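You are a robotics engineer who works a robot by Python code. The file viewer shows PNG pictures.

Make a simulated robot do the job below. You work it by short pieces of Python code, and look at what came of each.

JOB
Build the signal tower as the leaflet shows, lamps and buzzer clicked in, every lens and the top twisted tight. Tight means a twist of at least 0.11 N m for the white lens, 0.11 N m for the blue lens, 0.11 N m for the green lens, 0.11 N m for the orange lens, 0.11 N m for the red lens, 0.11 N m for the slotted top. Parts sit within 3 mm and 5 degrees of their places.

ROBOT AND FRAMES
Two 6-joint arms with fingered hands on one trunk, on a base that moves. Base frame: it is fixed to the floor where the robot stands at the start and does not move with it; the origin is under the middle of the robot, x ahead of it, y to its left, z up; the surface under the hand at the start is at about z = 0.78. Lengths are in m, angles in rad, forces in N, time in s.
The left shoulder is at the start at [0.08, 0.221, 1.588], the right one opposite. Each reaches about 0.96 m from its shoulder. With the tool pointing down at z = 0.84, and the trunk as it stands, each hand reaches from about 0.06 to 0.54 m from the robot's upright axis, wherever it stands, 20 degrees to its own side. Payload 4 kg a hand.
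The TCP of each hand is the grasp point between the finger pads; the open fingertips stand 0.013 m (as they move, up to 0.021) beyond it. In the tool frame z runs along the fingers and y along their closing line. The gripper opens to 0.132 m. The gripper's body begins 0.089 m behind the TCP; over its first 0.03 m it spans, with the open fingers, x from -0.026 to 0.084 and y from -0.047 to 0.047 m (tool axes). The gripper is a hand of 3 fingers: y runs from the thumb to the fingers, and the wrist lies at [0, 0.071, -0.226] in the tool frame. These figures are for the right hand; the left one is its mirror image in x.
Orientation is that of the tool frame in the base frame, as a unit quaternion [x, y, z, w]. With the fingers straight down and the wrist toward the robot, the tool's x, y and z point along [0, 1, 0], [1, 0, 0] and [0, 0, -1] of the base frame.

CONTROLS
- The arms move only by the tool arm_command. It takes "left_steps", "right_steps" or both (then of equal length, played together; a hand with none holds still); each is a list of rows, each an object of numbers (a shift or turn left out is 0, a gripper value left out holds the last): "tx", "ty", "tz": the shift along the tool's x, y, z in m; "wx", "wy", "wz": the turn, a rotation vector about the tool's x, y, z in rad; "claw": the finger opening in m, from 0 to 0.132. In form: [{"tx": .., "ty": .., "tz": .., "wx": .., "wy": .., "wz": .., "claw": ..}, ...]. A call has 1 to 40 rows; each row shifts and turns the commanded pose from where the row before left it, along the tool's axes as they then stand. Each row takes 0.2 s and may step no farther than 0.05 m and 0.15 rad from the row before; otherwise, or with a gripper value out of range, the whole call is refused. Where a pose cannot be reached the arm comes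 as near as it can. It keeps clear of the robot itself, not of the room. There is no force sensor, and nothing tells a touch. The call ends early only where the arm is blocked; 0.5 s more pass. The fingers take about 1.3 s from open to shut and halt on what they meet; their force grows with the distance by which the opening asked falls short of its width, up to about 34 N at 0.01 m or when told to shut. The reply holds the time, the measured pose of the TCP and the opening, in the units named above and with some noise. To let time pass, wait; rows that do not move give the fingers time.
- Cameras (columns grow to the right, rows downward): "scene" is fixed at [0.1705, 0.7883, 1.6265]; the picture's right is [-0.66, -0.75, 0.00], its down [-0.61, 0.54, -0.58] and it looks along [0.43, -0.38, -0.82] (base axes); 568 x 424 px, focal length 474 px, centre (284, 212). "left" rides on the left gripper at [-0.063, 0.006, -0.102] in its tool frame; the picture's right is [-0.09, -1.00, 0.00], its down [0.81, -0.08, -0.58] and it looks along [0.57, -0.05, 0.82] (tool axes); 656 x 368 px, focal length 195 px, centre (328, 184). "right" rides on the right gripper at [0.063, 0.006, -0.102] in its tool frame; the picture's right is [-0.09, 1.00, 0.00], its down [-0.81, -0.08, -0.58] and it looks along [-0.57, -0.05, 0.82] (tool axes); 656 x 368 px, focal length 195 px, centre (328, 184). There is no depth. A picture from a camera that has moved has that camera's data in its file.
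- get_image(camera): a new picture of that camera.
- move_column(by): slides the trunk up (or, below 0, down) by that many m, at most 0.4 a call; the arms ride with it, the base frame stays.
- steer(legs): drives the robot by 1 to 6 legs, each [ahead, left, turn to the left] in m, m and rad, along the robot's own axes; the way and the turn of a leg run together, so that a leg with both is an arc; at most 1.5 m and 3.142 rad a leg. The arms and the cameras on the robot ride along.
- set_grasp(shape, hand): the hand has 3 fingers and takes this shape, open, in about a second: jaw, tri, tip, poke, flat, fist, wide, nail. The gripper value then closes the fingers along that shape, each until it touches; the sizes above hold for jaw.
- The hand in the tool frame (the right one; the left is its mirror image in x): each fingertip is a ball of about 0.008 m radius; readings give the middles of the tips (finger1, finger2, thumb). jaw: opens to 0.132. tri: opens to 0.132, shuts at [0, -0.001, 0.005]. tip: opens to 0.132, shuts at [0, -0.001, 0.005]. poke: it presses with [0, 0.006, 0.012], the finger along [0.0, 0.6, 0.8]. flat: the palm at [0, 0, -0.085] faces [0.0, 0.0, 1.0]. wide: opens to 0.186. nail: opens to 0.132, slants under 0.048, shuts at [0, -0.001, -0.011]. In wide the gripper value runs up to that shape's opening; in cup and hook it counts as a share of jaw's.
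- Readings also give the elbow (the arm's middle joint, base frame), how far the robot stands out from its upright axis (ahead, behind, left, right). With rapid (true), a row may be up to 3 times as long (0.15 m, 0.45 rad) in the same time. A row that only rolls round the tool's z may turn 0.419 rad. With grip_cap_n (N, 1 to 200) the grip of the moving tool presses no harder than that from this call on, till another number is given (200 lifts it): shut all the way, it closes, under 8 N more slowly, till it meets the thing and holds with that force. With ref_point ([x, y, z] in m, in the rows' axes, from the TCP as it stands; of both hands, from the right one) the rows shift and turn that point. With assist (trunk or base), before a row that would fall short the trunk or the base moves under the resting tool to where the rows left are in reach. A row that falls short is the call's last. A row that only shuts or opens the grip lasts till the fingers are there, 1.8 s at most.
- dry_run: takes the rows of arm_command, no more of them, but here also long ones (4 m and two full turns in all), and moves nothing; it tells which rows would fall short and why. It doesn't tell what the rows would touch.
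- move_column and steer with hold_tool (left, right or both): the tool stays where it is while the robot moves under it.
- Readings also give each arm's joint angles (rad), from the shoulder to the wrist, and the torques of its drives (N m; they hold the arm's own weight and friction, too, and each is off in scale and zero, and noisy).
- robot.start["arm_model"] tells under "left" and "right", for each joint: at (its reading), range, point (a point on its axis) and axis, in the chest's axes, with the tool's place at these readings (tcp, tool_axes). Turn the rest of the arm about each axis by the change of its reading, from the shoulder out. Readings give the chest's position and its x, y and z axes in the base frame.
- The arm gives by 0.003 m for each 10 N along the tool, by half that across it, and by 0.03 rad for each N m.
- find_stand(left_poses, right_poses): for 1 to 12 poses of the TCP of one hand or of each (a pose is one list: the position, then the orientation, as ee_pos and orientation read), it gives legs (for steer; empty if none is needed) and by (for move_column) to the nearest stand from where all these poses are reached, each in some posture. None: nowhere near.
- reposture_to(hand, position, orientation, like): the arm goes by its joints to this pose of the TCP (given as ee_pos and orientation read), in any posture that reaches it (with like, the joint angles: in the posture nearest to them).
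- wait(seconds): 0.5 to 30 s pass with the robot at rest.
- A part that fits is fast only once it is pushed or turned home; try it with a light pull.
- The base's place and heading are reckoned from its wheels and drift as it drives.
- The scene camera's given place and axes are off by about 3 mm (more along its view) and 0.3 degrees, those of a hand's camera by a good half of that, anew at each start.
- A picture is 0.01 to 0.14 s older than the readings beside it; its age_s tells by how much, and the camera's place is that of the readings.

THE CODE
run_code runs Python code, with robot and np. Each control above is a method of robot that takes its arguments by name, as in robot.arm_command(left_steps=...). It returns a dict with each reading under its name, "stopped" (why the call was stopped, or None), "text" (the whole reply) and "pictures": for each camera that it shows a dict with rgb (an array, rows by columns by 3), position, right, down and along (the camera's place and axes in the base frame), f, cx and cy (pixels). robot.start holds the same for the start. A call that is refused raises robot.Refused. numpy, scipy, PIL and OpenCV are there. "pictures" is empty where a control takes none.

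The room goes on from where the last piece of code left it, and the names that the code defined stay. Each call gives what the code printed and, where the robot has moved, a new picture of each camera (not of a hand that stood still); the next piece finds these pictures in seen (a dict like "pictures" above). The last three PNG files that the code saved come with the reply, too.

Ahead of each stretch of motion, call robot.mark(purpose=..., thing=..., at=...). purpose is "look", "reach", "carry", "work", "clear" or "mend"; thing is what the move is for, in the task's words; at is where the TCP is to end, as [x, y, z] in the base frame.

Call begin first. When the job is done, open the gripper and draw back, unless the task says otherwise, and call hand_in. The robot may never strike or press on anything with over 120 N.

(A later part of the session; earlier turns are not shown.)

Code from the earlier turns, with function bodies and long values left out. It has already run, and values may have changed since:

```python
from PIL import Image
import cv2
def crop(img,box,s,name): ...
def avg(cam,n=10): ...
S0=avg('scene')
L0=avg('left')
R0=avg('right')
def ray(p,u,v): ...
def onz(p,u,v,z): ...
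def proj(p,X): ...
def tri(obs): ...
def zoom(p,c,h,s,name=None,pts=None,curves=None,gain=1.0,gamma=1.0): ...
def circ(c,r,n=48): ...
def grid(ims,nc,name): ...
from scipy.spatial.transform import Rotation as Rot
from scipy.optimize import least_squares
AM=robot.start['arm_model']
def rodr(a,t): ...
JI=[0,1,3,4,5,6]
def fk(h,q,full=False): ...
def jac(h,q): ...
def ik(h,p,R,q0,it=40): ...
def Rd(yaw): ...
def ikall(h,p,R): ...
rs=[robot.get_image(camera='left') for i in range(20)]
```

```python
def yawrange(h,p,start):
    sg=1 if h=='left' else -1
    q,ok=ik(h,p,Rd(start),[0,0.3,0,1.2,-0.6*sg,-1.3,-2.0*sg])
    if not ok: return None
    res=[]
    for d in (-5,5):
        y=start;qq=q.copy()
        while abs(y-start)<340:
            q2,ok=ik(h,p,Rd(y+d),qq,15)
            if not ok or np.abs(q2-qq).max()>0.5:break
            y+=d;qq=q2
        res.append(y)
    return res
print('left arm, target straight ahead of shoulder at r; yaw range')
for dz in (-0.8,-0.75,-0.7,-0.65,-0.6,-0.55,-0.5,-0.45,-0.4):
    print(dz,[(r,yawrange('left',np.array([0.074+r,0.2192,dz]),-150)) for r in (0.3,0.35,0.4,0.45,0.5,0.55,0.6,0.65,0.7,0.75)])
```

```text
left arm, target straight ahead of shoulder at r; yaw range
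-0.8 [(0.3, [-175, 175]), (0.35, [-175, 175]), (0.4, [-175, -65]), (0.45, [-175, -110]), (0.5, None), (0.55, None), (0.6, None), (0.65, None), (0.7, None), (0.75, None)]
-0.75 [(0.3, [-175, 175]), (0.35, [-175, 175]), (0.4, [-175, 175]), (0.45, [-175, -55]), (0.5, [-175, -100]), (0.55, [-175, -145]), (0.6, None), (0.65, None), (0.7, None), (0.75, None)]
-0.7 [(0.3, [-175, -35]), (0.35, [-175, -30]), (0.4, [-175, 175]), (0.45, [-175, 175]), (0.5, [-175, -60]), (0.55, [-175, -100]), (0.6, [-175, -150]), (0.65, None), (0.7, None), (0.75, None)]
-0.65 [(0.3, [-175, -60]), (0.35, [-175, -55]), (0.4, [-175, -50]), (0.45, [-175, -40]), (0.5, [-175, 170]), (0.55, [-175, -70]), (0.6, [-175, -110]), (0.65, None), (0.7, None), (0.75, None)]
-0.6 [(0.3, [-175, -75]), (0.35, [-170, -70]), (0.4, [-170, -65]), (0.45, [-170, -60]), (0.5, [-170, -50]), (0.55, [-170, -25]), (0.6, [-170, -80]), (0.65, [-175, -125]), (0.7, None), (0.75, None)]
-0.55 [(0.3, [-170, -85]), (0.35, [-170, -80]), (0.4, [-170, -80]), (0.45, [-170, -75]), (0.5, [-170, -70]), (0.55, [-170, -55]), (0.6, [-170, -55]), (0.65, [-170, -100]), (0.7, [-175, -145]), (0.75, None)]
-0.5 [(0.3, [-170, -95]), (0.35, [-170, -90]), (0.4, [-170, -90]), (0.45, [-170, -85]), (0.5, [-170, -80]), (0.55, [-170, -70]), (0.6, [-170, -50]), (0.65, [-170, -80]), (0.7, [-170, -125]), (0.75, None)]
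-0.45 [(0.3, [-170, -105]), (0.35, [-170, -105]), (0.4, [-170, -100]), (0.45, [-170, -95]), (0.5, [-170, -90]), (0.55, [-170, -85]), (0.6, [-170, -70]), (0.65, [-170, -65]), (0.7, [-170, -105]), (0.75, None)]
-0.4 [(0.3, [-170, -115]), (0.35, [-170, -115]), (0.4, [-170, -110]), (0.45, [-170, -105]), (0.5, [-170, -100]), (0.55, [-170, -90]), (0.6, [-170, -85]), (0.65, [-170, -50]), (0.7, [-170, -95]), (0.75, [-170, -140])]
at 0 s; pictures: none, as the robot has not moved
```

```python
lib=r'''
from scipy.ndimage import map_coordinates, gaussian_filter
COL=dict(table=(120,118,108),black=(35,35,33),sock=(205,198,178),white=(185,180,160),blue=(25,55,120),green=(25,100,40),red=(140,22,18),orange=(190,95,15),gold=(140,105,20),rack=(55,56,55),lwhite=(205,200,180),lblue=(35,75,150),lgreen=(30,115,45),lred=(175,30,25),lorange=(205,110,20),dark=(20,20,20))
def cast(o,D,parts):
    # o,D in object frame; parts (rin,rout,z0,z1,mat). returns t, index
    best=np.full(len(D),np.inf);idx=np.full(len(D),-1)
    a=D[:,0]**2+D[:,1]**2+1e-12;b=o[0]*D[:,0]+o[1]*D[:,1];c0=o[0]**2+o[1]**2
    for k,(ri,ro,z0,z1,m) in enumerate(parts):
        ts=[]
        for zz in (z0,z1):
            t=(zz-o[2])/D[:,2];r2=c0+2*b*t+a*t*t;ts.append(np.where((r2<=ro*ro)&(r2>=ri*ri)&(t>0),t,np.inf))
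        for r,s in ((ro,-1),(ri,1)):
            if r<=0: continue
            q=b*b-a*(c0-r*r);t=(-b+s*np.sqrt(np.maximum(q,0)))/a;z=o[2]+t*D[:,2]
            ts.append(np.where((q>0)&(z>=z0)&(z<=z1)&(t>0),t,np.inf))
        t=np.min(ts,0);w=t<best;best[w]=t[w];idx[w]=k
    return best,idx
def rays(p,uv):
    d=np.array(p['along'])+np.outer((uv[:,0]-p['cx'])/p['f'],p['right'])+np.outer((uv[:,1]-p['cy'])/p['f'],p['down'])
    return d/np.linalg.norm(d,axis=1)[:,None]
def mpts(parts,E,org,Ro,cam):
    # E rows: part, which r(0 in,1 out), z frac, angle, sil(0,+1,-1)
    A=np.array([q[:4] for q in parts],float)[E[:,0].astype(int)]
    r=np.where(E[:,1]>0,A[:,1],A[:,0]);z=A[:,2]+(A[:,3]-A[:,2])*E[:,2]
    o=Ro.T@(np.asarray(cam)-org);az=np.arctan2(o[1],o[0]);dd=np.hypot(o[0],o[1])
    th=np.where(E[:,4]==0,E[:,3],az+E[:,4]*np.arccos(np.clip(r/dd,-1,1)))
    X=np.stack([r*np.cos(th),r*np.sin(th),z],1)
    T=np.where((E[:,4]==0)[:,None],np.stack([-np.sin(th),np.cos(th),0*th],1),np.array([0,0,1.]))
    return X@Ro.T+org,T@Ro.T
def edges(p,parts,org,Ro=np.eye(3),w=2.5,bg='table',mask=None,minc=25,tol=0.6):
    org=np.asarray(org,float);cam=np.array(p['position']);E=[]
    sc=p['f']/max(0.03,(org-cam)@np.array(p['along']))
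    for k,(ri,ro,z0,z1,m) in enumerate(parts):
        for wr,r in ((0,ri),(1,ro)):
            if r<=0: continue
            n=int(np.clip(2*np.pi*r*sc/1.5,16,90))
            for zf in (0,1):
                for t in np.linspace(0,2*np.pi,n,endpoint=False):E.append((k,wr,zf,t,0))
        n=int(np.clip((z1-z0)*sc/3,0,20))
        if np.hypot(*(Ro.T@(cam-org))[:2])>ro*1.3:
          for s in(1,-1):
            for zf in (np.arange(n)+.5)/max(n,1):E.append((k,1,zf,0,s))
    E=np.array(E,float);X,T=mpts(parts,E,org,Ro,cam)
    uv=proj(p,X);t=proj(p,X+1e-4*T)-uv;t/=np.linalg.norm(t,axis=1)[:,None]+1e-12;N=np.stack([t[:,1],-t[:,0]],1)
    o=Ro.T@(cam-org);d=X-cam;L=np.linalg.norm(d,axis=1)
    tt,_=cast(o,(d/L[:,None])@Ro,parts);ok=(tt>L-4e-4)
    cols=np.array([COL[q[4]] for q in parts]+[COL[bg]],float)
    side=lambda s: cast(o,rays(p,uv+s*N)@Ro,parts)[1]
    i1,i2=side(.3),side(-.3);c1,c2=cols[i1],cols[i2]
    ok&=(np.abs(cols[side(1.3)]-c1).sum(1)==0)&(np.abs(cols[side(-1.3)]-c2).sum(1)==0)
    dc=c1-c2;nc=np.linalg.norm(dc,axis=1);ok&=nc>minc
    H,W=p['rgb'].shape[:2];ok&=(uv[:,0]>w+2)&(uv[:,0]<W-w-2)&(uv[:,1]>w+2)&(uv[:,1]<H-w-2)&(d@np.array(p['along'])>0.02)
    if mask is None: mask=p.get('mask')
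    if mask is not None: ok&=~mask[np.clip(uv[:,1].astype(int),0,H-1),np.clip(uv[:,0].astype(int),0,W-1)]
    E,uv,N,dc,nc=E[ok],uv[ok],N[ok],dc[ok],nc[ok]
    if len(E)==0: return E,uv,N
    if 'sm' not in p: p['sm']=gaussian_filter(p['rgb'].astype(float),(0.6,0.6,0))
    s=np.arange(-w-.5,w+.51,0.125);Q=uv[:,None]+s[None,:,None]*N[:,None]
    V=np.stack([map_coordinates(p['sm'][:,:,c],[Q[...,1]-.5,Q[...,0]-.5],order=3 if False else 1) for c in range(3)],-1)
    V=(V*(dc/nc[:,None])[:,None]).sum(-1);G=V[:,8:]-V[:,:-8];ss=s[4:-4]
    G=gaussian_filter(G,(0,2),mode='nearest')
    j=G.argmax(1);g=G.max(1);ok=(j>0)&(j<len(ss)-1)&(g>6)&(g>0.07*nc)
    j=np.clip(j,1,len(ss)-2);r=np.arange(len(j));a,b,c=G[r,j-1],G[r,j],G[r,j+1]
    off=ss[j]+0.125*0.5*(a-c)/(a-2*b+c-1e-9)
    return E[ok],(uv+off[:,None]*N)[ok],N[ok]
def eres(p,parts,org,ob,Ro=np.eye(3)):
    E,uv,N=ob
    if len(E)==0: return np.zeros(0)
    X,_=mpts(parts,E,np.asarray(org,float),Ro,p['position']);return ((proj(p,X)-uv)*N).sum(1)
def showfit(p,parts,org,ob=None,Ro=np.eye(3),size=400,gamma=0.75):
    org=np.asarray(org,float);zm=max(q[3] for q in parts);z0=min(q[2] for q in parts);rm=max(q[1] for q in parts)
    C=np.vstack([circ([0,0,z0],rm),circ([0,0,zm],rm)])@Ro.T+org;q=proj(p,C);c=(q.max(0)+q.min(0))/2;h=int(max(q.max(0)-q.min(0))/2+5)
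    s=max(1,size//(2*h));a=zoom(p,c,h,s,gamma=gamma);u0=int(round(c[0]-h));v0=int(round(c[1]-h))
    if ob is None: ob=edges(p,parts,org,Ro)
    if len(ob[0]):
        X,_=mpts(parts,ob[0],org,Ro,p['position'])
        for x in (ob[1]-[u0,v0])*s: cv2.circle(a,(int(x[0]),int(x[1])),1,(255,0,255),-1)
        for x in (proj(p,X)-[u0,v0])*s: cv2.circle(a,(int(x[0]),int(x[1])),1,(0,255,0),-1)
    return a
def corr(p,c):
    # c: shift (camera axes) and rotation (camera axes)
    M=np.stack([p['right'],p['down'],p['along']],1);U,_,V=np.linalg.svd(M);M=U@V
    q=dict(p);q['position']=np.array(p['position'])+M@c[:3];M=M@Rot.from_rotvec(c[3:6]).as_matrix()
    q['right'],q['down'],q['along']=M.T
    return q
def prep(p):
    p['sm']=gaussian_filter(p['rgb'].astype(float),(0.6,0.6,0));return p
'''
exec(lib)
D=dict(zt=0.78,Rl=0.027,Hl=0.035,Rn=0.021,Rni=0.018,Hn=0.012,Rs=0.009,Rsi=0.004,Hs=0.010,Rro=0.027,Rri=0.0215,Hr=0.005,Rf=0.042,Hf=0.004,Rb=0.025,Hb=0.028,Rt=0.027,Ht=0.028,Rp=0.0075,Hp=0.02,Hk=0.008,Rz=0.013,Hz=0.015)
def model(kind,D):
    def neck(h,m): return [(D['Rni'],D['Rn'],h,h+D['Hn'],'black'),(D['Rsi'],D['Rs'],h,h+D['Hs'],'sock')]
    if kind=='ring': return [(D['Rri'],D['Rro'],0,D['Hr'],'black')]
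    if kind=='base': return [(0,D['Rf'],0,D['Hf'],'black'),(0,D['Rb'],D['Hf'],D['Hb'],'black')]+neck(D['Hb'],'black')
    if kind=='top': return [(0,D['Rt'],0,D['Ht'],'black')]
    if kind=='buz': return [(0,D['Rz'],D['Hk'],D['Hk']+D['Hz'],'gold')]
    if kind[0]=='l': return [(0,D['Rp'],D['Hk'],D['Hk']+D['Hp'],kind)]
    return [(0,D['Rl'],0,D['Hl'],kind)]+neck(D['Hl'],kind)
kind=lambda n:'ring' if n[0]=='r' and n[1].isdigit() else n
for p in (S0,L0,R0):prep(p)
# coarse point-based adjustment first
pts=[[(0,325.7,190.1),(1,475.4,185.8)],[(0,359.7,153.2),(1,514.2,88.9),(2,365.2,34.2)],[(0,314.7,125),(1,392.7,82.4),(2,474.5,8.5)],[(0,404.5,79.9),(2,410.3,193.1)],[(0,380,112),(2,404.2,141)],[(0,285.8,161.3),(1,389.3,144)],[(0,251.7,192),(1,382.2,197.4)],[(0,139,276.8),(1,362,277.5)],[(0,228.7,209),(1,379,233.3)]]
V0=[S0,L0,R0]
X0=np.array([tri([(V0[i],u,v) for i,u,v in o])[0] for o in pts])
sig=np.r_[[.003,.003,.005],[.005]*3,[.002]*3,[.003]*3,[.002]*3,[.003]*3]
def f(x):
    cs=[corr(V0[i],x[6*i:6*i+6]) for i in range(3)];X=x[18:].reshape(-1,3);r=[x[:18]/sig]
    for k,o in enumerate(pts):
        for i,u,v in o:r.append((proj(cs[i],X[k])-[u,v])/0.3)
    return np.concatenate(r)
s=least_squares(f,np.r_[np.zeros(18),X0.ravel()],x_scale=0.001)
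print(s.x[:18].reshape(3,6).round(4),s.x[18:].reshape(-1,3).round(4),(s.fun[18:]*0.3).round(1))
```

```text
[[-0.0027 -0.0013  0.0008  0.0031 -0.007   0.0001]
 [-0.0002 -0.0007 -0.0007  0.0008  0.     -0.0006]
 [-0.0014 -0.0005  0.0002  0.0003 -0.0005 -0.0014]] [[ 0.5912  0.3068  0.821 ]
 [ 0.6131  0.178   0.8268]
 [ 0.7477  0.1911  0.8259]
 [ 0.7116 -0.0951  0.8266]
 [ 0.6985  0.0047  0.7866]
 [ 0.7344  0.2944  0.7842]
 [ 0.7168  0.413   0.7845]
 [ 0.6998  0.7164  0.7856]
 [ 0.6968  0.4903  0.8108]] [-0.1 -0.   0.  -0.  -0.1 -0.  -0.   0.  -0.   0.  -0.1 -0.1  0.1 -0.1
 -0.  -0.   0.1  0.   0.  -0.  -0.1 -0.  -0.   0.   0.2  0.1 -0.1  0.
  0.1  0.  -0.1  0.  -0.1 -0.1  0.1 -0.   0.1  0.  -0.1  0. ]
at 0 s; pictures: none, as the robot has not moved
```

```python
CC=s.x[:18].reshape(3,6).copy()
Sc=corr(S0,CC[0])
POS={'base':(.5912,.3068),'red':(.6131,.178),'blue':(.7477,.1911),'orange':(.7116,-.0951),'r4':(.6985,.0047),'r3':(.7344,.2944),'r2':(.7168,.413),'r1':(.6998,.7164),'buz':(.6968,.4903)}
for n,(u,v,z) in dict(white=(276.2,260,.826),green=(217,356.6,.826),top=(290.6,84,.809),r5=(333,73,.785),r6=(251.5,79.2,.785),lgreen=(207.4,235.5,.808),lwhite=(194,252,.808),lred=(180.4,269.2,.808),lorange=(166.2,287.6,.808),lblue=(151.3,306.5,.808)).items():
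    POS[n]=tuple(onz(Sc,u,v,z)[:2])
POS={k:np.array(v) for k,v in POS.items()}
def polymask(p,polys):
    m=np.zeros(p['rgb'].shape[:2],np.uint8)
    for q in polys: cv2.fillPoly(m,[np.array(q,np.int32)],1)
    return m>0
L0['mask']=polymask(L0,[[(424,172),(432,164),(450,164),(470,190),(505,235),(500,368),(400,368),(426,240)]])
R0['mask']=polymask(R0,[[(432,130),(450,120),(472,130),(495,138),(495,160),(530,185),(535,368),(410,368)]])
S0['mask']=polymask(S0,[[(332,40),(352,40),(352,72),(345,95),(330,95),(333,75)],[(200,0),(208,0),(268,106),(250,120),(200,100)]])
vis={0:list(POS),1:['base','red','blue','r3','r2','r1','buz','top','r6','lgreen','lwhite'],2:['red','blue','orange','r4','r5','top','r6']}
names=list(POS);dk=list(D)
for it in range(5):
    cs=[corr(V0[i],CC[i]) for i in range(3)]
    OB=[(i,n,edges(cs[i],model(kind(n),D),[*POS[n],D['zt']],w=3.5 if it<2 else 2)) for i in vis for n in vis[i]]
    D0=dict(D)
    def f(x):
        cs=[corr(V0[i],x[6*i:6*i+6]) for i in range(3)];d=dict(zip(dk,x[18:18+len(dk)]));P_=dict(zip(names,x[18+len(dk):].reshape(-1,2)))
        r=[x[:18]/sig*0.5,np.array([(d[k]-D0[k])/0.004 for k in dk])*0.5]
        for i,n,ob in OB:r.append(eres(cs[i],model(kind(n),d),[*P_[n],d['zt']],ob)*(0.7 if i==1 else 1))
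        return np.concatenate(r)
    s=least_squares(f,np.r_[CC.ravel(),[D[k] for k in dk],np.concatenate([POS[n] for n in names])],x_scale=0.001,loss='soft_l1',f_scale=0.3,max_nfev=15)
    CC=s.x[:18].reshape(3,6);D=dict(zip(dk,s.x[18:18+len(dk)]));POS=dict(zip(names,s.x[18+len(dk):].reshape(-1,2)))
    print(it,len(s.fun),np.median(np.abs(s.fun)))
print(CC.round(4));print({k:round(float(v),4) for k,v in D.items()});print({k:v.round(4).tolist() for k,v in POS.items()})
cs=[corr(V0[i],CC[i]) for i in range(3)]
ims=[showfit(cs[i],model(kind(n),D),[*POS[n],D['zt']],ob,size=270) for i,n,ob in OB]
grid(ims[:19],5,'a.png');grid(ims[19:],5,'b.png')
```

```text
0 3095 0.18348182608143276
1 3202 0.17622263532219617
2 3102 0.15717994079922143
3 3090 0.15136352681281873
4 3075 0.1512101818674476
[[-0.0011  0.0012  0.0015  0.0068 -0.0092  0.0019]
 [ 0.0007 -0.0006 -0.0004  0.0023 -0.003  -0.0018]
 [ 0.0004  0.0002 -0.0009  0.0003 -0.0006 -0.0055]]
{'zt': 0.782, 'Rl': 0.0272, 'Hl': 0.0364, 'Rn': 0.0213, 'Rni': 0.0178, 'Hn': 0.012, 'Rs': 0.0086, 'Rsi': 0.0054, 'Hs': 0.0108, 'Rro': 0.0277, 'Rri': 0.0219, 'Hr': 0.0066, 'Rf': 0.0445, 'Hf': 0.0025, 'Rb': 0.025, 'Hb': 0.0302, 'Rt': 0.0276, 'Ht': 0.025, 'Rp': 0.0069, 'Hp': 0.0186, 'Hk': 0.0151, 'Rz': 0.0126, 'Hz': 0.0129}
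{'base': [0.5922, 0.3068], 'red': [0.6141, 0.1782], 'blue': [0.7482, 0.1914], 'orange': [0.7134, -0.0951], 'r4': [0.7005, 0.0027], 'r3': [0.7352, 0.295], 'r2': [0.718, 0.4132], 'r1': [0.7015, 0.716], 'buz': [0.6986, 0.4905], 'white': [0.5295, 0.5021], 'green': [0.4541, 0.701], 'top': [0.9157, 0.118], 'r5': [0.8905, -0.0195], 'r6': [1.0231, 0.1716], 'lgreen': [0.6725, 0.5669], 'lwhite': [0.6562, 0.6074], 'lred': [0.6418, 0.651], 'lorange': [0.6273, 0.6925], 'lblue': [0.6124, 0.7355]}
at 0 s; pictures: a.png, b.png
```

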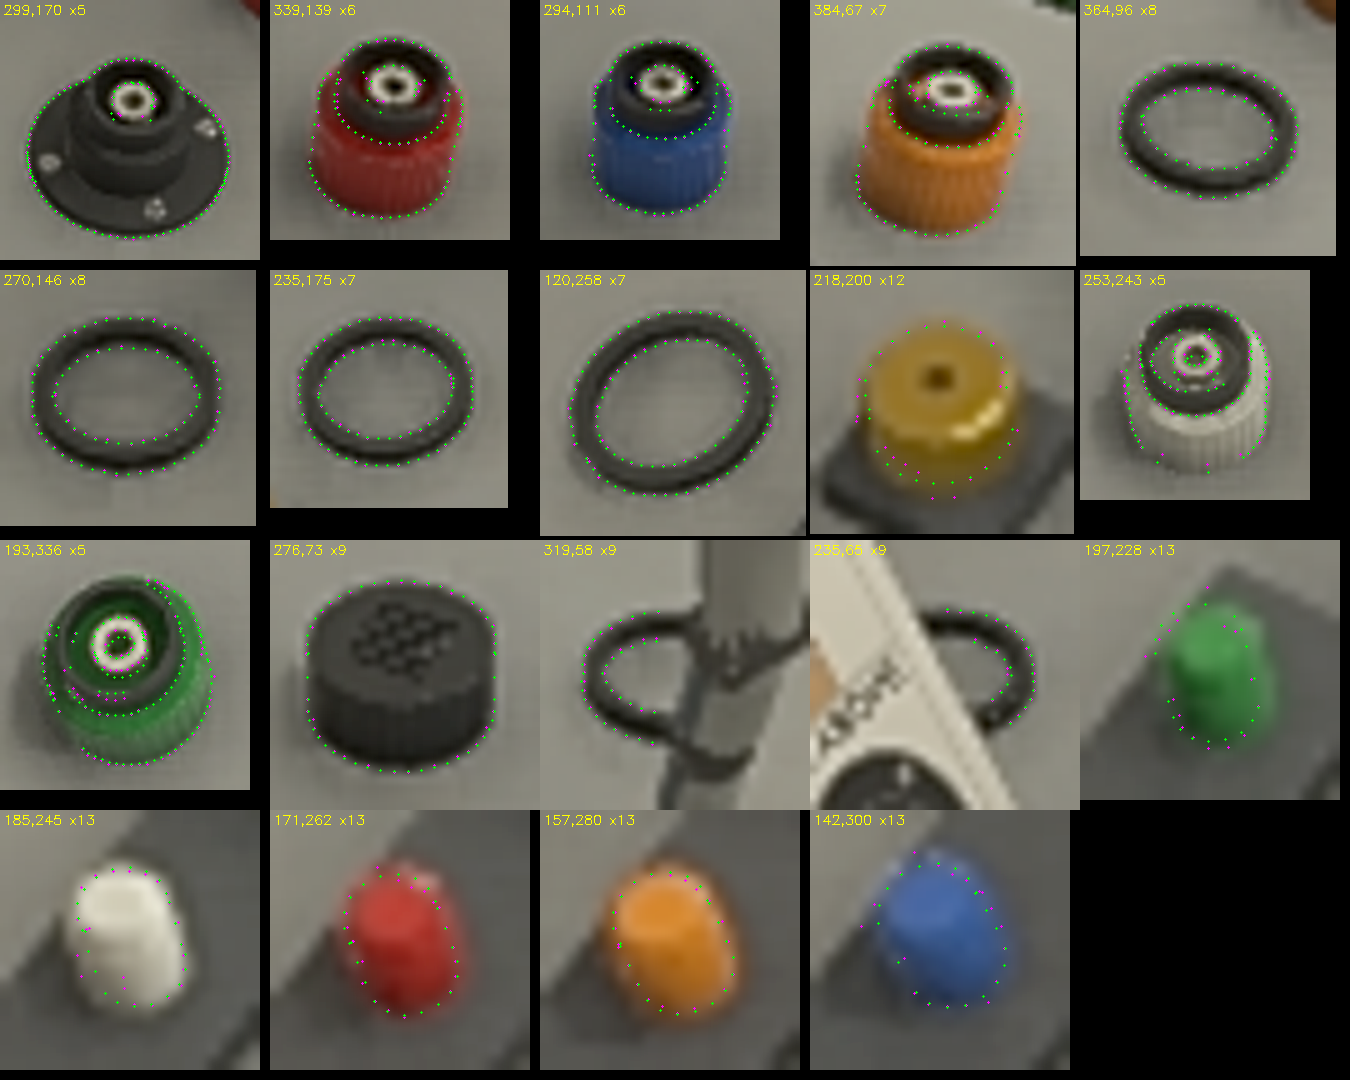

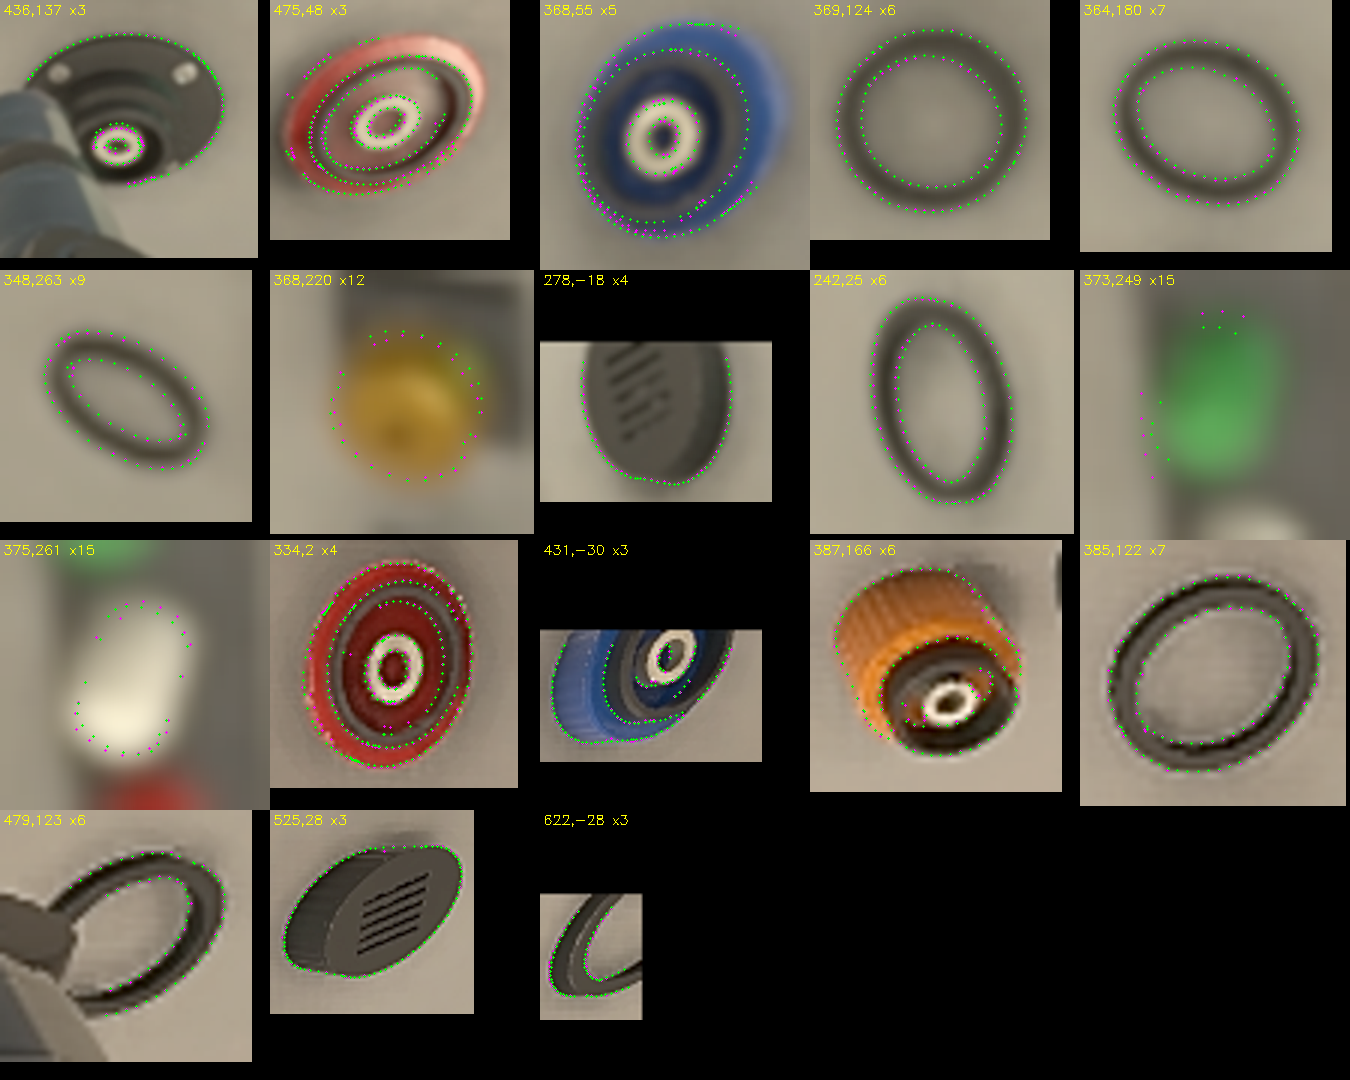

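```python
lib2=r'''
from scipy.spatial.transform import Slerp
H2=('left','right')
def meas(r,h): return np.array(r[h+'_ee_pos']),Rot.from_quat(r[h+'_orientation']).as_matrix()
def chest(r): 
    M=np.array(r['chest axes']).T;U,_,V=np.linalg.svd(M);return np.array(r['chest position']),U@V
def torows(h,path,claw=None):
    p,R=CMD[h];rows=[]
    for k,(p2,R2) in enumerate(path):
        t=R.T@(p2-p);w=Rot.from_matrix(R.T@R2).as_rotvec()
        row=dict(zip(('tx','ty','tz','wx','wy','wz'),map(float,np.r_[t,w])))
        if claw is not None and claw[k] is not None: row['claw']=float(claw[k])
        rows.append(row);p,R=p2,R2
    return rows
def ease(n,a=0.3):
    t=(np.arange(n*20)+.5)/(n*20);v=np.clip(np.minimum(t,1-t)/a,0.0,1);v=0.15+0.85*v*v*(3-2*v);s=np.cumsum(v);return (s/s[-1])[19::20]
def mkpath(h,pts,R1=None,v=0.04,w=0.13,n=None,rnd=0.03,rot=(0.0,1.0),start=None):
    p0,R0_=start if start is not None else CMD[h]
    if R1 is None:R1=R0_
    W=[np.array(p0)]+[np.array(q,float) for q in pts];C=[W[0]]
    for i in range(1,len(W)-1):
        a,b=W[i-1]-W[i],W[i+1]-W[i];la,lb=np.linalg.norm(a),np.linalg.norm(b)
        A=W[i]+a/la*min(rnd,la*0.5);B=W[i]+b/lb*min(rnd,lb*0.5)
        for t in np.linspace(0,1,12):C.append((1-t)**2*A+2*t*(1-t)*W[i]+t*t*B)
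    C.append(W[-1]);C=np.array(C);s=np.r_[0,np.cumsum(np.linalg.norm(np.diff(C,axis=0),axis=1)+1e-9)];Lh=s[-1]
    rv=Rot.from_matrix(R0_.T@R1).as_rotvec();an=np.linalg.norm(rv)
    if n is None:n=max(2,int(np.ceil(1.36*max(Lh/v,an/w/(rot[1]-rot[0])))))
    out=[]
    for u in ease(n):
        f=np.clip((u-rot[0])/(rot[1]-rot[0]),0,1)
        out.append((np.array([np.interp(u*Lh,s,C[:,k]) for k in range(3)]),R0_@Rot.from_rotvec(rv*f).as_matrix()))
    return out
def checkik(h,path):
    c,M=chest(LAST);q=np.array(LAST[h+'_joint angles']);rg=np.array(AM[h]['range']);mm=9;worst=None
    for k,(p,R) in enumerate(path):
        q,ok=ik(h,M.T@(p-c),M.T@R,q)
        if not ok: return f'{h} FAIL at {k}/{len(path)} {q.round(2)}'
        m=np.minimum(q-rg[:,0],rg[:,1]-q)[JI]
        if m.min()<mm:mm=m.min();worst=JI[m.argmin()]
    return f'{h} ok margin {mm:.2f} j{worst} end {q[JI].round(2)}'
def kwrows(left=None,right=None,lclaw=None,rclaw=None):
    n=max(len(x) for x in (left,right) if x is not None);kw={};end={}
    for h,pa,cl in (('left',left,lclaw),('right',right,rclaw)):
        if pa is None: continue
        pa=list(pa)+[pa[-1]]*(n-len(pa))
        if cl is not None: cl=[cl]*n if np.isscalar(cl) else list(cl)+[None]*(n-len(cl))
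        kw[h+'_steps']=torows(h,pa,cl);end[h]=pa[-1]
    return kw,end
def report(r,hs=H2):
    for h in hs:
        p,R=meas(r,h);print(h,'pos',p,'err mm',((p-CMD[h][0])*1e3).round(1),'rot mrad',(Rot.from_matrix(R@CMD[h][1].T).as_rotvec()*1e3).round(1),'w',r[h+'_width'],'tq',r[h+'_joint torques'])
def go(left=None,right=None,lclaw=None,rclaw=None,quiet=False,check=True,**k):
    global LAST
    if check:
        for h,pa in (('left',left),('right',right)):
            if pa is not None:
                c=checkik(h,pa)
                if 'FAIL' in c: raise RuntimeError(c)
    kw,end=kwrows(left,right,lclaw,rclaw)
    r=robot.arm_command(**kw,**k);LAST=r;LOG.append({a:b for a,b in r.items() if a!='pictures'})
    CMD.update(end)
    if not quiet: print('t',r['clock'],'chest',r['chest position']);report(r,list(end))
    if r['stopped']: print(r['text']);raise RuntimeError('stopped: '+str(r['stopped']))
    return r
def dry(left=None,right=None,lclaw=None,rclaw=None):
    for h,pa in (('left',left),('right',right)):
        if pa is not None:print(len(pa),checkik(h,pa))
    print(robot.dry_run(**kwrows(left,right,lclaw,rclaw)[0])['text'])
def mark(purpose,thing,at): robot.mark(purpose=purpose,thing=thing,at=[float(x) for x in at])
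'''
exec(lib2)
LAST=robot.start;LOG=[]
CMD={h:meas(LAST,h) for h in H2}
c,M=chest(LAST)
def jpath(h,p,R,n,seed):
    q0=np.array(LAST[h+'_joint angles']);q1,ok=ik(h,M.T@(p-c),M.T@R,seed);assert ok
    print(q1.round(2))
    pf,Rf=fk(h,q0);pf=c+M@pf;Rf=M@Rf;dp=CMD[h][0]-pf;dR=Rot.from_matrix(CMD[h][1]@Rf.T).as_rotvec();out=[]
    for u in ease(n,0.2):
        a,b=fk(h,q0+(q1-q0)*u);out.append((c+M@a+dp*(1-u),Rot.from_rotvec(dR*(1-u)).as_matrix()@M@b))
    return out
pl=jpath('left',np.array([0.607,0.261,1.03]),Rd(-150),26,[0,.3,0,1.2,-.6,-1.3,-2])
pr=jpath('right',np.array([0.45,-0.323,1.03]),Rd(140),26,[0,.3,0,1.2,-.6,-1.3,-2])
for a,b in zip(pl[::3],pr[::3]):print(a[0].round(3),b[0].round(3))
kw,_=kwrows(pl,pr)
for k in kw:print(max(np.linalg.norm([r['tx'],r['ty'],r['tz']]) for r in kw[k]),max(np.linalg.norm([r['wx'],r['wy'],r['wz']]) for r in kw[k]))
dry(pl,pr)
print(robot.start['left_orientation'],robot.start['left_ee_pos'])
```

```text
[ 0.01  0.23  0.    1.52 -0.35 -1.15 -2.58]
[ 0.18 -0.16  0.    1.97 -0.35 -1.2  -2.6 ]
[0.73  0.22  1.047] [0.562 0.103 1.046]
[0.733 0.209 1.047] [0.588 0.09  1.03 ]
[0.729 0.191 1.046] [0.619 0.057 1.015]
[0.713 0.179 1.045] [0.627 0.012 1.01 ]
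[0.69  0.176 1.04 ] [ 0.612 -0.044  1.007]
[0.663 0.185 1.033] [ 0.579 -0.11   1.004]
[0.637 0.206 1.028] [ 0.535 -0.186  1.004]
[0.617 0.238 1.026] [ 0.484 -0.269  1.014]
[0.608 0.259 1.03 ] [ 0.453 -0.318  1.028]
0.01282729252304601 0.12900270204001077
0.0333046373602162 0.13973758883984452
26 left ok margin 0.24 j5 end [ 0.01  0.23  1.52 -0.35 -1.15 -2.58]
26 right ok margin 0.02 j5 end [ 0.18 -0.16  1.97 -0.35 -1.2  -2.6 ]
every row is in reach
left fingertips at the last pose, as now bent (base frame): [[0.534, 0.234, 1.026], [0.546, 0.213, 1.026], [0.669, 0.298, 1.027]]
right fingertips at the last pose, as now bent (base frame): [[0.384, -0.286, 1.024], [0.399, -0.268, 1.024], [0.506, -0.373, 1.025]]
[0.685, 0.686, 0.174, 0.175] [0.7295, 0.2214, 1.0472]
at 0 s; pictures: scene
```

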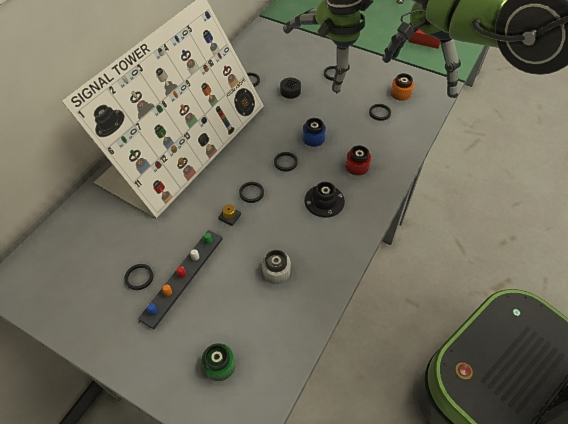

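```python
pl2=[CMD['left']]*6+pl
mark('reach','white lamp',[0.656,0.607,0.93])
r=go(pl2,pr,lclaw=0.045,rclaw=0.078)
VL1=prep(avg('left',6));VR1=prep(avg('right',6));SS1=prep(avg('scene',6));RD1=r
th=np.radians(19.5);Vm=np.array([[np.sin(th),-(1-np.cos(th))],[1-np.cos(th),np.sin(th)]])/th
leg=np.linalg.solve(Vm,[0.168,0.157]);print(leg)
r=robot.steer(legs=[[float(leg[0]),float(leg[1]),float(th)]]);LAST=r;print(r['text'])
```

```text
t 7.8 chest [0.0039, -0.0002, 1.5876]
left pos [0.603  0.2615 1.0306] err mm [-4.   0.5  0.6] rot mrad [ 1.7 -1.   4.5] w 0.0445 tq [-0.81, 12.79, 0.46, 6.97, -0.29, 0.4, 0.0]
right pos [ 0.45   -0.3233  1.03  ] err mm [ 0.  -0.3 -0. ] rot mrad [ 4.5 -0.1 -1.7] w 0.0784 tq [0.56, 7.91, -0.26, 9.35, -0.36, 0.59, 0.14]
[0.19309186 0.12689312]
clock: 10.4
left_ee_pos: [0.6432, 0.6051, 1.0325]
left_orientation: [0.939, -0.343, 0.0, -0.001]
left_width: 0.0444
left_shape: jaw
left_fingertips: [[-0.0129, 0.0302, 0.0059], [0.0127, 0.0296, 0.0053], [0.0002, -0.0307, 0.0046]]
left_joint angles: [0.01, 0.215, 0.0, 1.548, -0.356, -1.155, -2.581]
left_joint torques: [-0.04, 13.85, 0.09, 6.79, -0.39, 0.57, 0.01]
left_elbow: [0.2741, 0.4339, 1.2298]
right_ee_pos: [0.695, 0.0014, 1.0289]
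right_orientation: [-0.571, 0.821, 0.0, 0.001]
right_width: 0.0784
right_shape: jaw
right_fingertips: [[0.0124, 0.0461, 0.005], [-0.0118, 0.0466, 0.0048], [0.0, -0.0478, 0.0048]]
right_joint angles: [0.185, -0.162, 0.0, 1.974, -0.344, -1.201, -2.602]
right_joint torques: [0.64, 9.27, -0.1, 8.74, -0.3, 0.72, 0.2]
right_elbow: [0.2892, -0.0267, 1.2085]
trunk travel left (down, up): [-0.84, 0.0]
robot x, y, heading: [0.1663, 0.1573, 0.346]
stands out: [0.669, 0.29, 0.339, 0.396]
chest position: [0.1655, 0.1561, 1.5876]
chest axes: [[0.9416, 0.3368, -0.0009], [-0.3368, 0.9416, 0.0006], [0.0011, -0.0003, 1.0]]
at 10 s; pictures: scene, right, left
```

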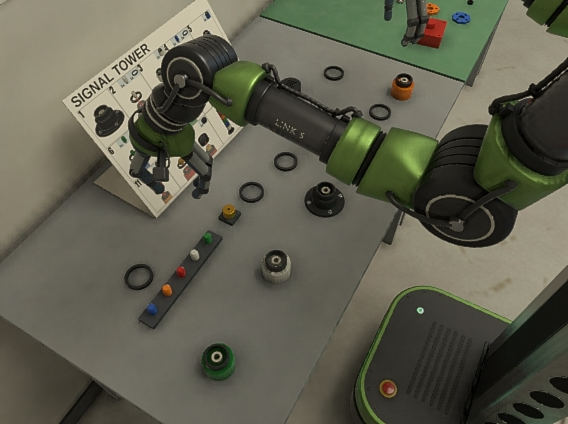

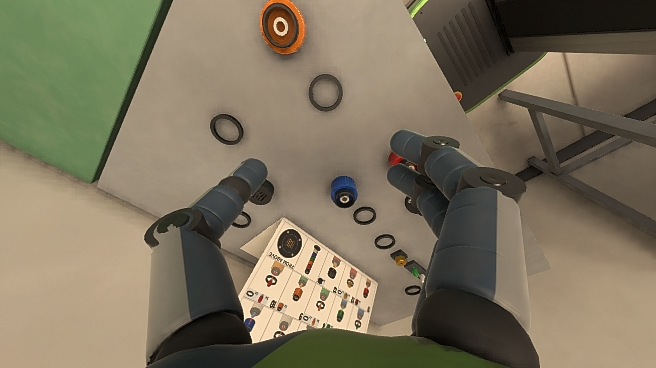

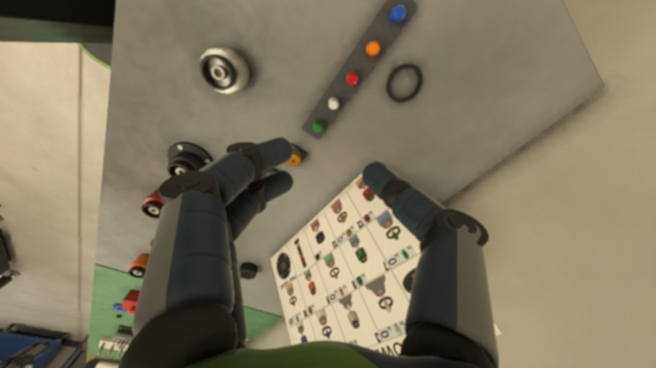

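```python
def avg(cam,n=6):
    ims=[robot.get_image(camera=cam)['pictures'][cam] for i in range(n)]
    r=dict(ims[-1]); r['rgb']=np.mean([i['rgb'].astype(float) for i in ims],0).round().astype(np.uint8); r['cam']=cam
    r['pstd']=np.std([i['position'] for i in ims],0); r['istd']=np.std([i['rgb'].astype(float) for i in ims],0).mean()
    return prep(r)
VL2=avg('left');VR2=avg('right');SS2=avg('scene');RD2=LAST
print(VL2['pstd'],VL2['istd'],VL2['position'],seen['left']['position'])
def toolof(p,h):
    sg=-1 if h=='left' else 1
    M=np.stack([p['right'],p['down'],p['along']],1);return np.array(p['position']),M
for h,p in (('left',VL2),('right',VR2)):
    pp,R=meas(LAST,h);o,Mx=toolof(p,h);print(R.T@(o-pp),(R.T@Mx).round(4))
r=robot.move_column(by=-0.1);LAST=r;print(r['text'])
VL3=avg('left');VR3=avg('right');SS3=avg('scene');RD3=LAST
for h,p in (('left',VL3),('right',VR3)):
    pp,R=meas(LAST,h);o,Mx=toolof(p,h);print(R.T@(o-pp),(R.T@Mx).round(4))
```

```text
[0.00000000e+00 1.11022302e-16 0.00000000e+00] 4.765106086556 [0.5913 0.6413 1.1345] [0.5913 0.6413 1.1345]
[-0.06308341  0.00558418 -0.1019674 ] [[-0.094   0.8141  0.5731]
 [-0.9956 -0.0776 -0.0529]
 [ 0.0014 -0.5755  0.8178]]
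[ 0.0603178   0.0042075  -0.10150404] [[-0.093  -0.8145 -0.5727]
 [ 0.9957 -0.0771 -0.0521]
 [-0.0018 -0.5751  0.8181]]
clock: 12.4
left_ee_pos: [0.6431, 0.6057, 0.9309]
left_orientation: [0.939, -0.343, 0.0, -0.001]
left_width: 0.0444
left_shape: jaw
left_fingertips: [[-0.0129, 0.0302, 0.0059], [0.0127, 0.0296, 0.0053], [0.0002, -0.0307, 0.0046]]
left_joint angles: [0.01, 0.215, 0.0, 1.55, -0.356, -1.155, -2.581]
left_joint torques: [0.0, 12.86, 0.16, 6.73, -0.16, 0.5, -0.02]
left_elbow: [0.2753, 0.4331, 1.1296]
right_ee_pos: [0.6962, 0.0032, 0.9302]
right_orientation: [-0.571, 0.821, 0.0, 0.001]
right_width: 0.0784
right_shape: jaw
right_fingertips: [[0.0124, 0.0461, 0.005], [-0.0118, 0.0466, 0.0048], [0.0, -0.0478, 0.0048]]
right_joint angles: [0.185, -0.162, 0.0, 1.976, -0.344, -1.203, -2.602]
right_joint torques: [0.51, 8.04, -0.02, 9.06, -0.42, 0.74, 0.19]
right_elbow: [0.2917, -0.0271, 1.1104]
trunk travel left (down, up): [-0.74, 0.1]
robot x, y, heading: [0.1663, 0.1573, 0.346]
stands out: [0.669, 0.29, 0.34, 0.395]
chest position: [0.1669, 0.1569, 1.4866]
chest axes: [[0.9416, 0.3368, -0.0018], [-0.3368, 0.9416, 0.0001], [0.0017, 0.0005, 1.0]]
[-0.06417972  0.00428294 -0.1027642 ] [[-9.310e-02  8.146e-01  5.725e-01]
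 [-9.956e-01 -7.630e-02 -5.340e-02]
 [ 2.000e-04 -5.750e-01  8.182e-01]]
[ 0.06094439  0.00503879 -0.10310602] [[-0.0945 -0.8141 -0.5729]
 [ 0.9956 -0.0779 -0.0533]
 [-0.0013 -0.5754  0.8179]]
at 12 s; pictures: scene, right, left
```

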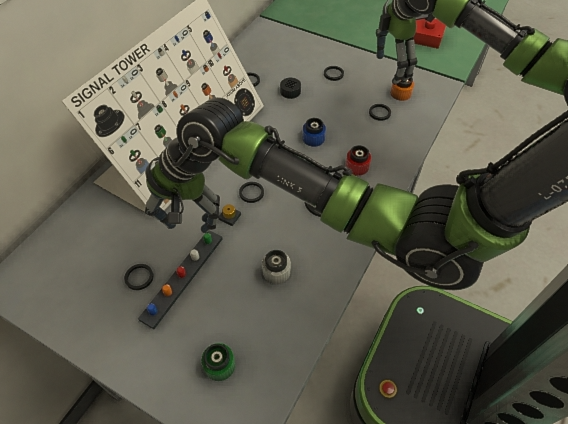

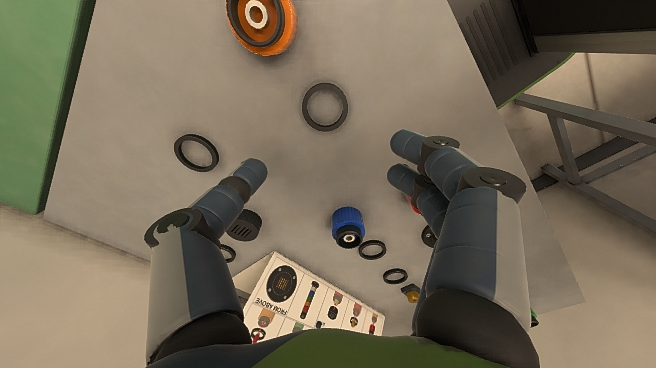

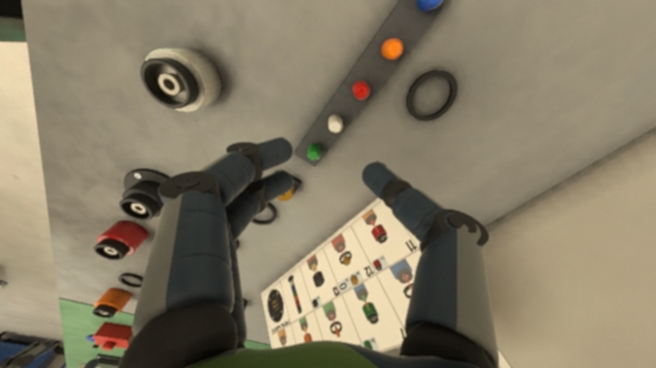

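```python
for a,b in ((VL2,VL3),(VR2,VR3)):
    print(b['position']-a['position'],b['along']-a['along'],b['right']-a['right'])
print(VL2['position'],VL3['position'],VR2['position'],VR3['position'])
for h,p in (('left',L0),('right',R0)):
    pp,R=meas(robot.start,h);o,Mx=toolof(p,h);print(R.T@(o-pp),(R.T@Mx).round(4))
for h,p in (('left',VL1),('right',VR1)):
    pp,R=meas(RD1,h);o,Mx=toolof(p,h);print(R.T@(o-pp),(R.T@Mx).round(4))
crop(VL3['rgb'],(260,0,480,220),5,'a.png')
crop(VR3['rgb'],(220,210,450,340),6,'b.png')
crop(VR3['rgb'],(160,0,380,180),5,'c.png')
```

```text
[-1.000e-04  2.300e-03 -1.008e-01] [-1.e-04  8.e-04 -4.e-04] [ 0.0007 -0.0006  0.0012]
[ 0.0002  0.0015 -0.0971] [ 0.0012 -0.0002  0.0002] [ 0.0006  0.0013 -0.0005]
[0.5913 0.6413 1.1345] [0.5912 0.6436 1.0337] [ 0.6699 -0.0538  1.1303] [ 0.6701 -0.0523  1.0332]
[-0.06161178  0.0039283  -0.1027181 ] [[-9.100e-02  8.130e-01  5.749e-01]
 [-9.959e-01 -7.460e-02 -5.210e-02]
 [ 6.000e-04 -5.773e-01  8.165e-01]]
[ 0.06340912  0.00641038 -0.1013    ] [[-9.110e-02 -8.150e-01 -5.723e-01]
 [ 9.958e-01 -7.460e-02 -5.220e-02]
 [-2.000e-04 -5.747e-01  8.184e-01]]
[-0.06372529  0.00589452 -0.10134694] [[-9.210e-02  8.136e-01  5.741e-01]
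 [-9.957e-01 -7.560e-02 -5.270e-02]
 [ 4.000e-04 -5.765e-01  8.171e-01]]
[ 0.06284664  0.00563197 -0.10150527] [[-0.0943 -0.8153 -0.5713]
 [ 0.9956 -0.0767 -0.0551]
 [ 0.001  -0.5739  0.819 ]]
at 12 s; pictures: a.png, b.png, c.png
```

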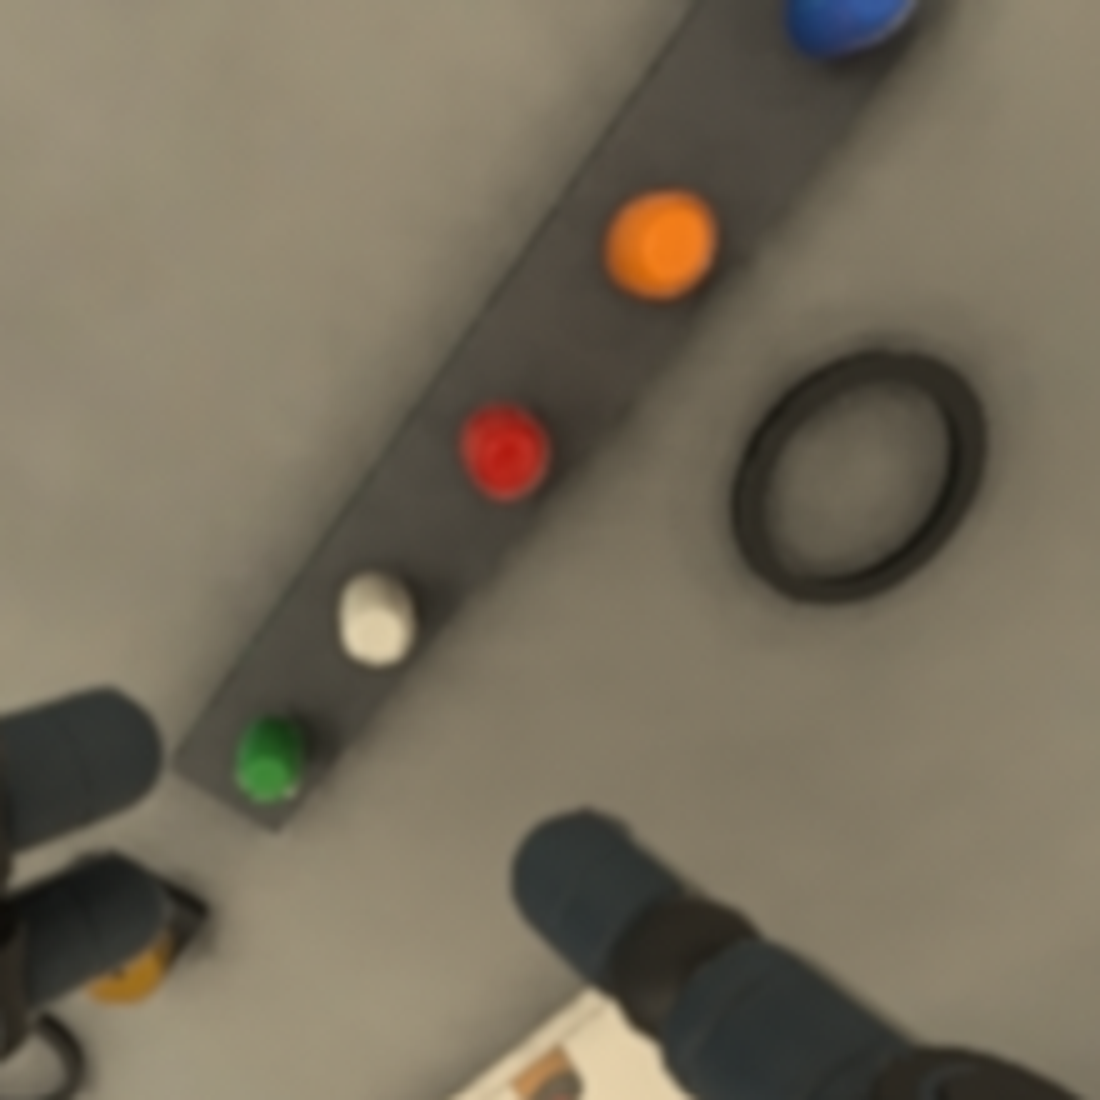

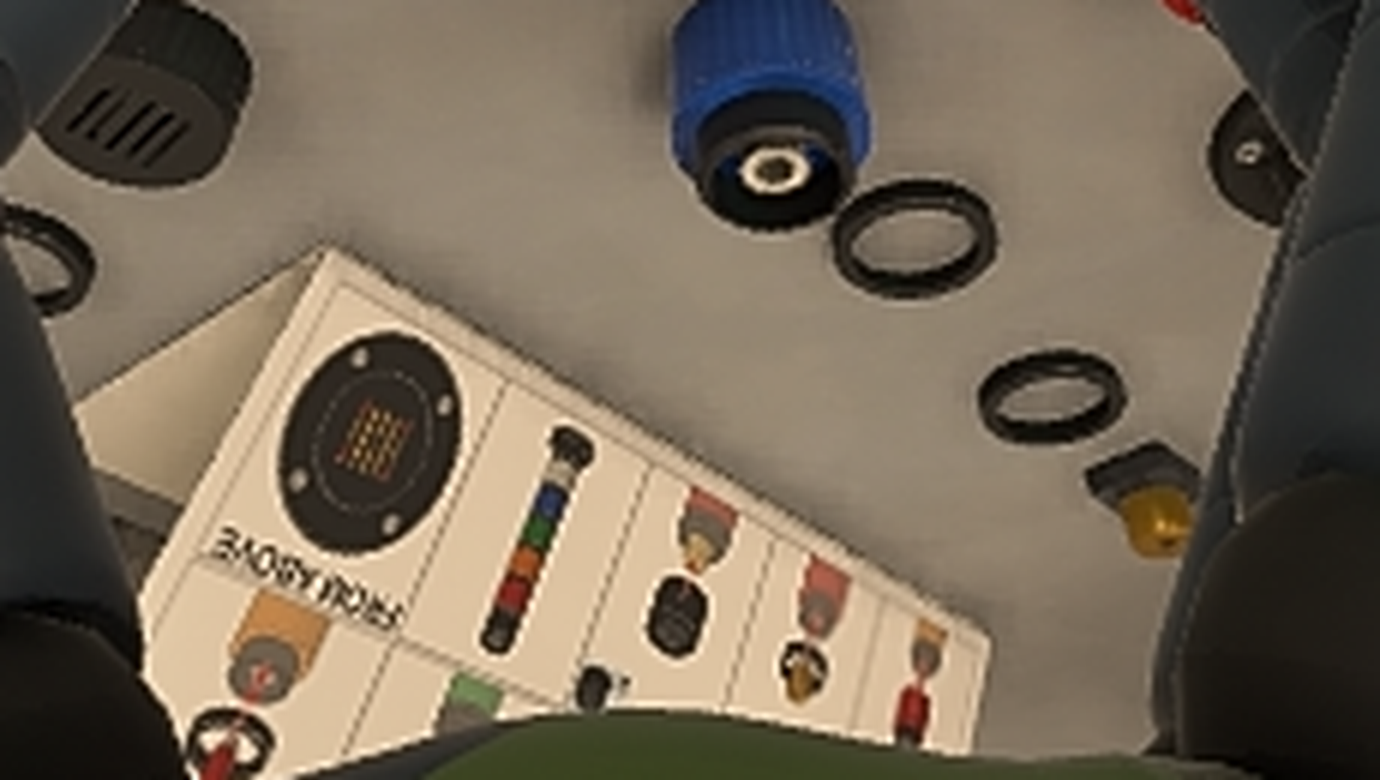

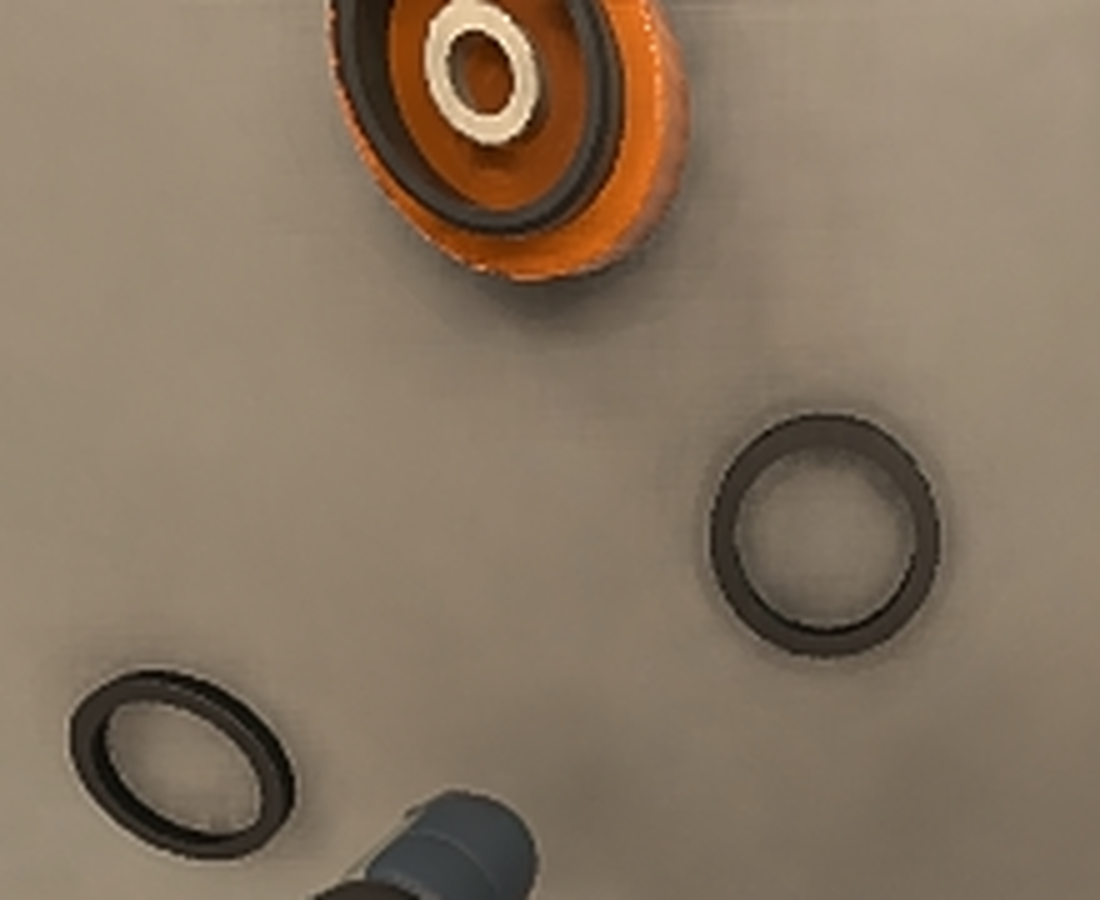

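```python
def nominal(h):
    sg=-1 if h=='left' else 1
    o=np.array([sg*0.0629,0.0058,-0.1019]);al=np.array([-sg*0.5728,-0.0532,0.818]);al/=np.linalg.norm(al)
    ri=np.array([-0.0925,sg*0.9957,0]);ri-=al*(ri@al);ri/=np.linalg.norm(ri)
    return o,np.stack([ri,np.cross(al,ri),al],1)
MC={'left':np.zeros(6),'right':np.zeros(6)}
def camat(p,h,tp,tR,mc=None):
    if mc is None: mc=MC[h]
    o,M=nominal(h);o=o+mc[:3];M=M@Rot.from_rotvec(mc[3:]).as_matrix()
    q=dict(p);q['position']=tp+tR@o;q['right'],q['down'],q['along']=(tR@M).T;return q
def toolcam(p,h,mc=None): return camat(p,h,np.zeros(3),np.eye(3),mc)
def ballcurve(q,c,r,n=60):
    d=np.array(c)-q['position'];L=np.linalg.norm(d);d/=L;a=np.cross(d,[0,1,0]);a/=np.linalg.norm(a);b=np.cross(d,a);t=np.linspace(0,2*np.pi,n,endpoint=False)
    return np.array(c)-d*r*r/L+r*np.sqrt(1-r*r/L/L)*(np.outer(np.cos(t),a)+np.outer(np.sin(t),b))
ims=[]
for h,p,r in (('left',VL2,RD2),('left',L0,robot.start),('right',VR3,RD3),('right',R0,robot.start)):
    q=toolcam(p,h)
    for T in r[h+'_fingertips']:
        ims.append(zoom(q,proj(q,T),24,7,curves=[ballcurve(q,T,0.008)],gamma=0.7))
grid(ims,3,'a.png')
def onx(q,u,v,x):
    d=ray(q,u,v);return (q['position']+d*(x-q['position'][0])/d[0]).round(4)
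q=toolcam(VL2,'left');print(onx(q,450,232,0),onx(q,410,200,0),onx(q,450,340,0),onx(q,190,195,-.012),onx(q,190,330,-.012),onx(q,470,232,0))
```

```text
[ 0.     -0.0553 -0.0425] [ 0.     -0.0443 -0.0212] [ 0.     -0.0339 -0.0826] [-0.012   0.054  -0.0435] [-0.012   0.0301 -0.0861] [ 0.     -0.0653 -0.0417]
at 12 s; pictures: a.png
```

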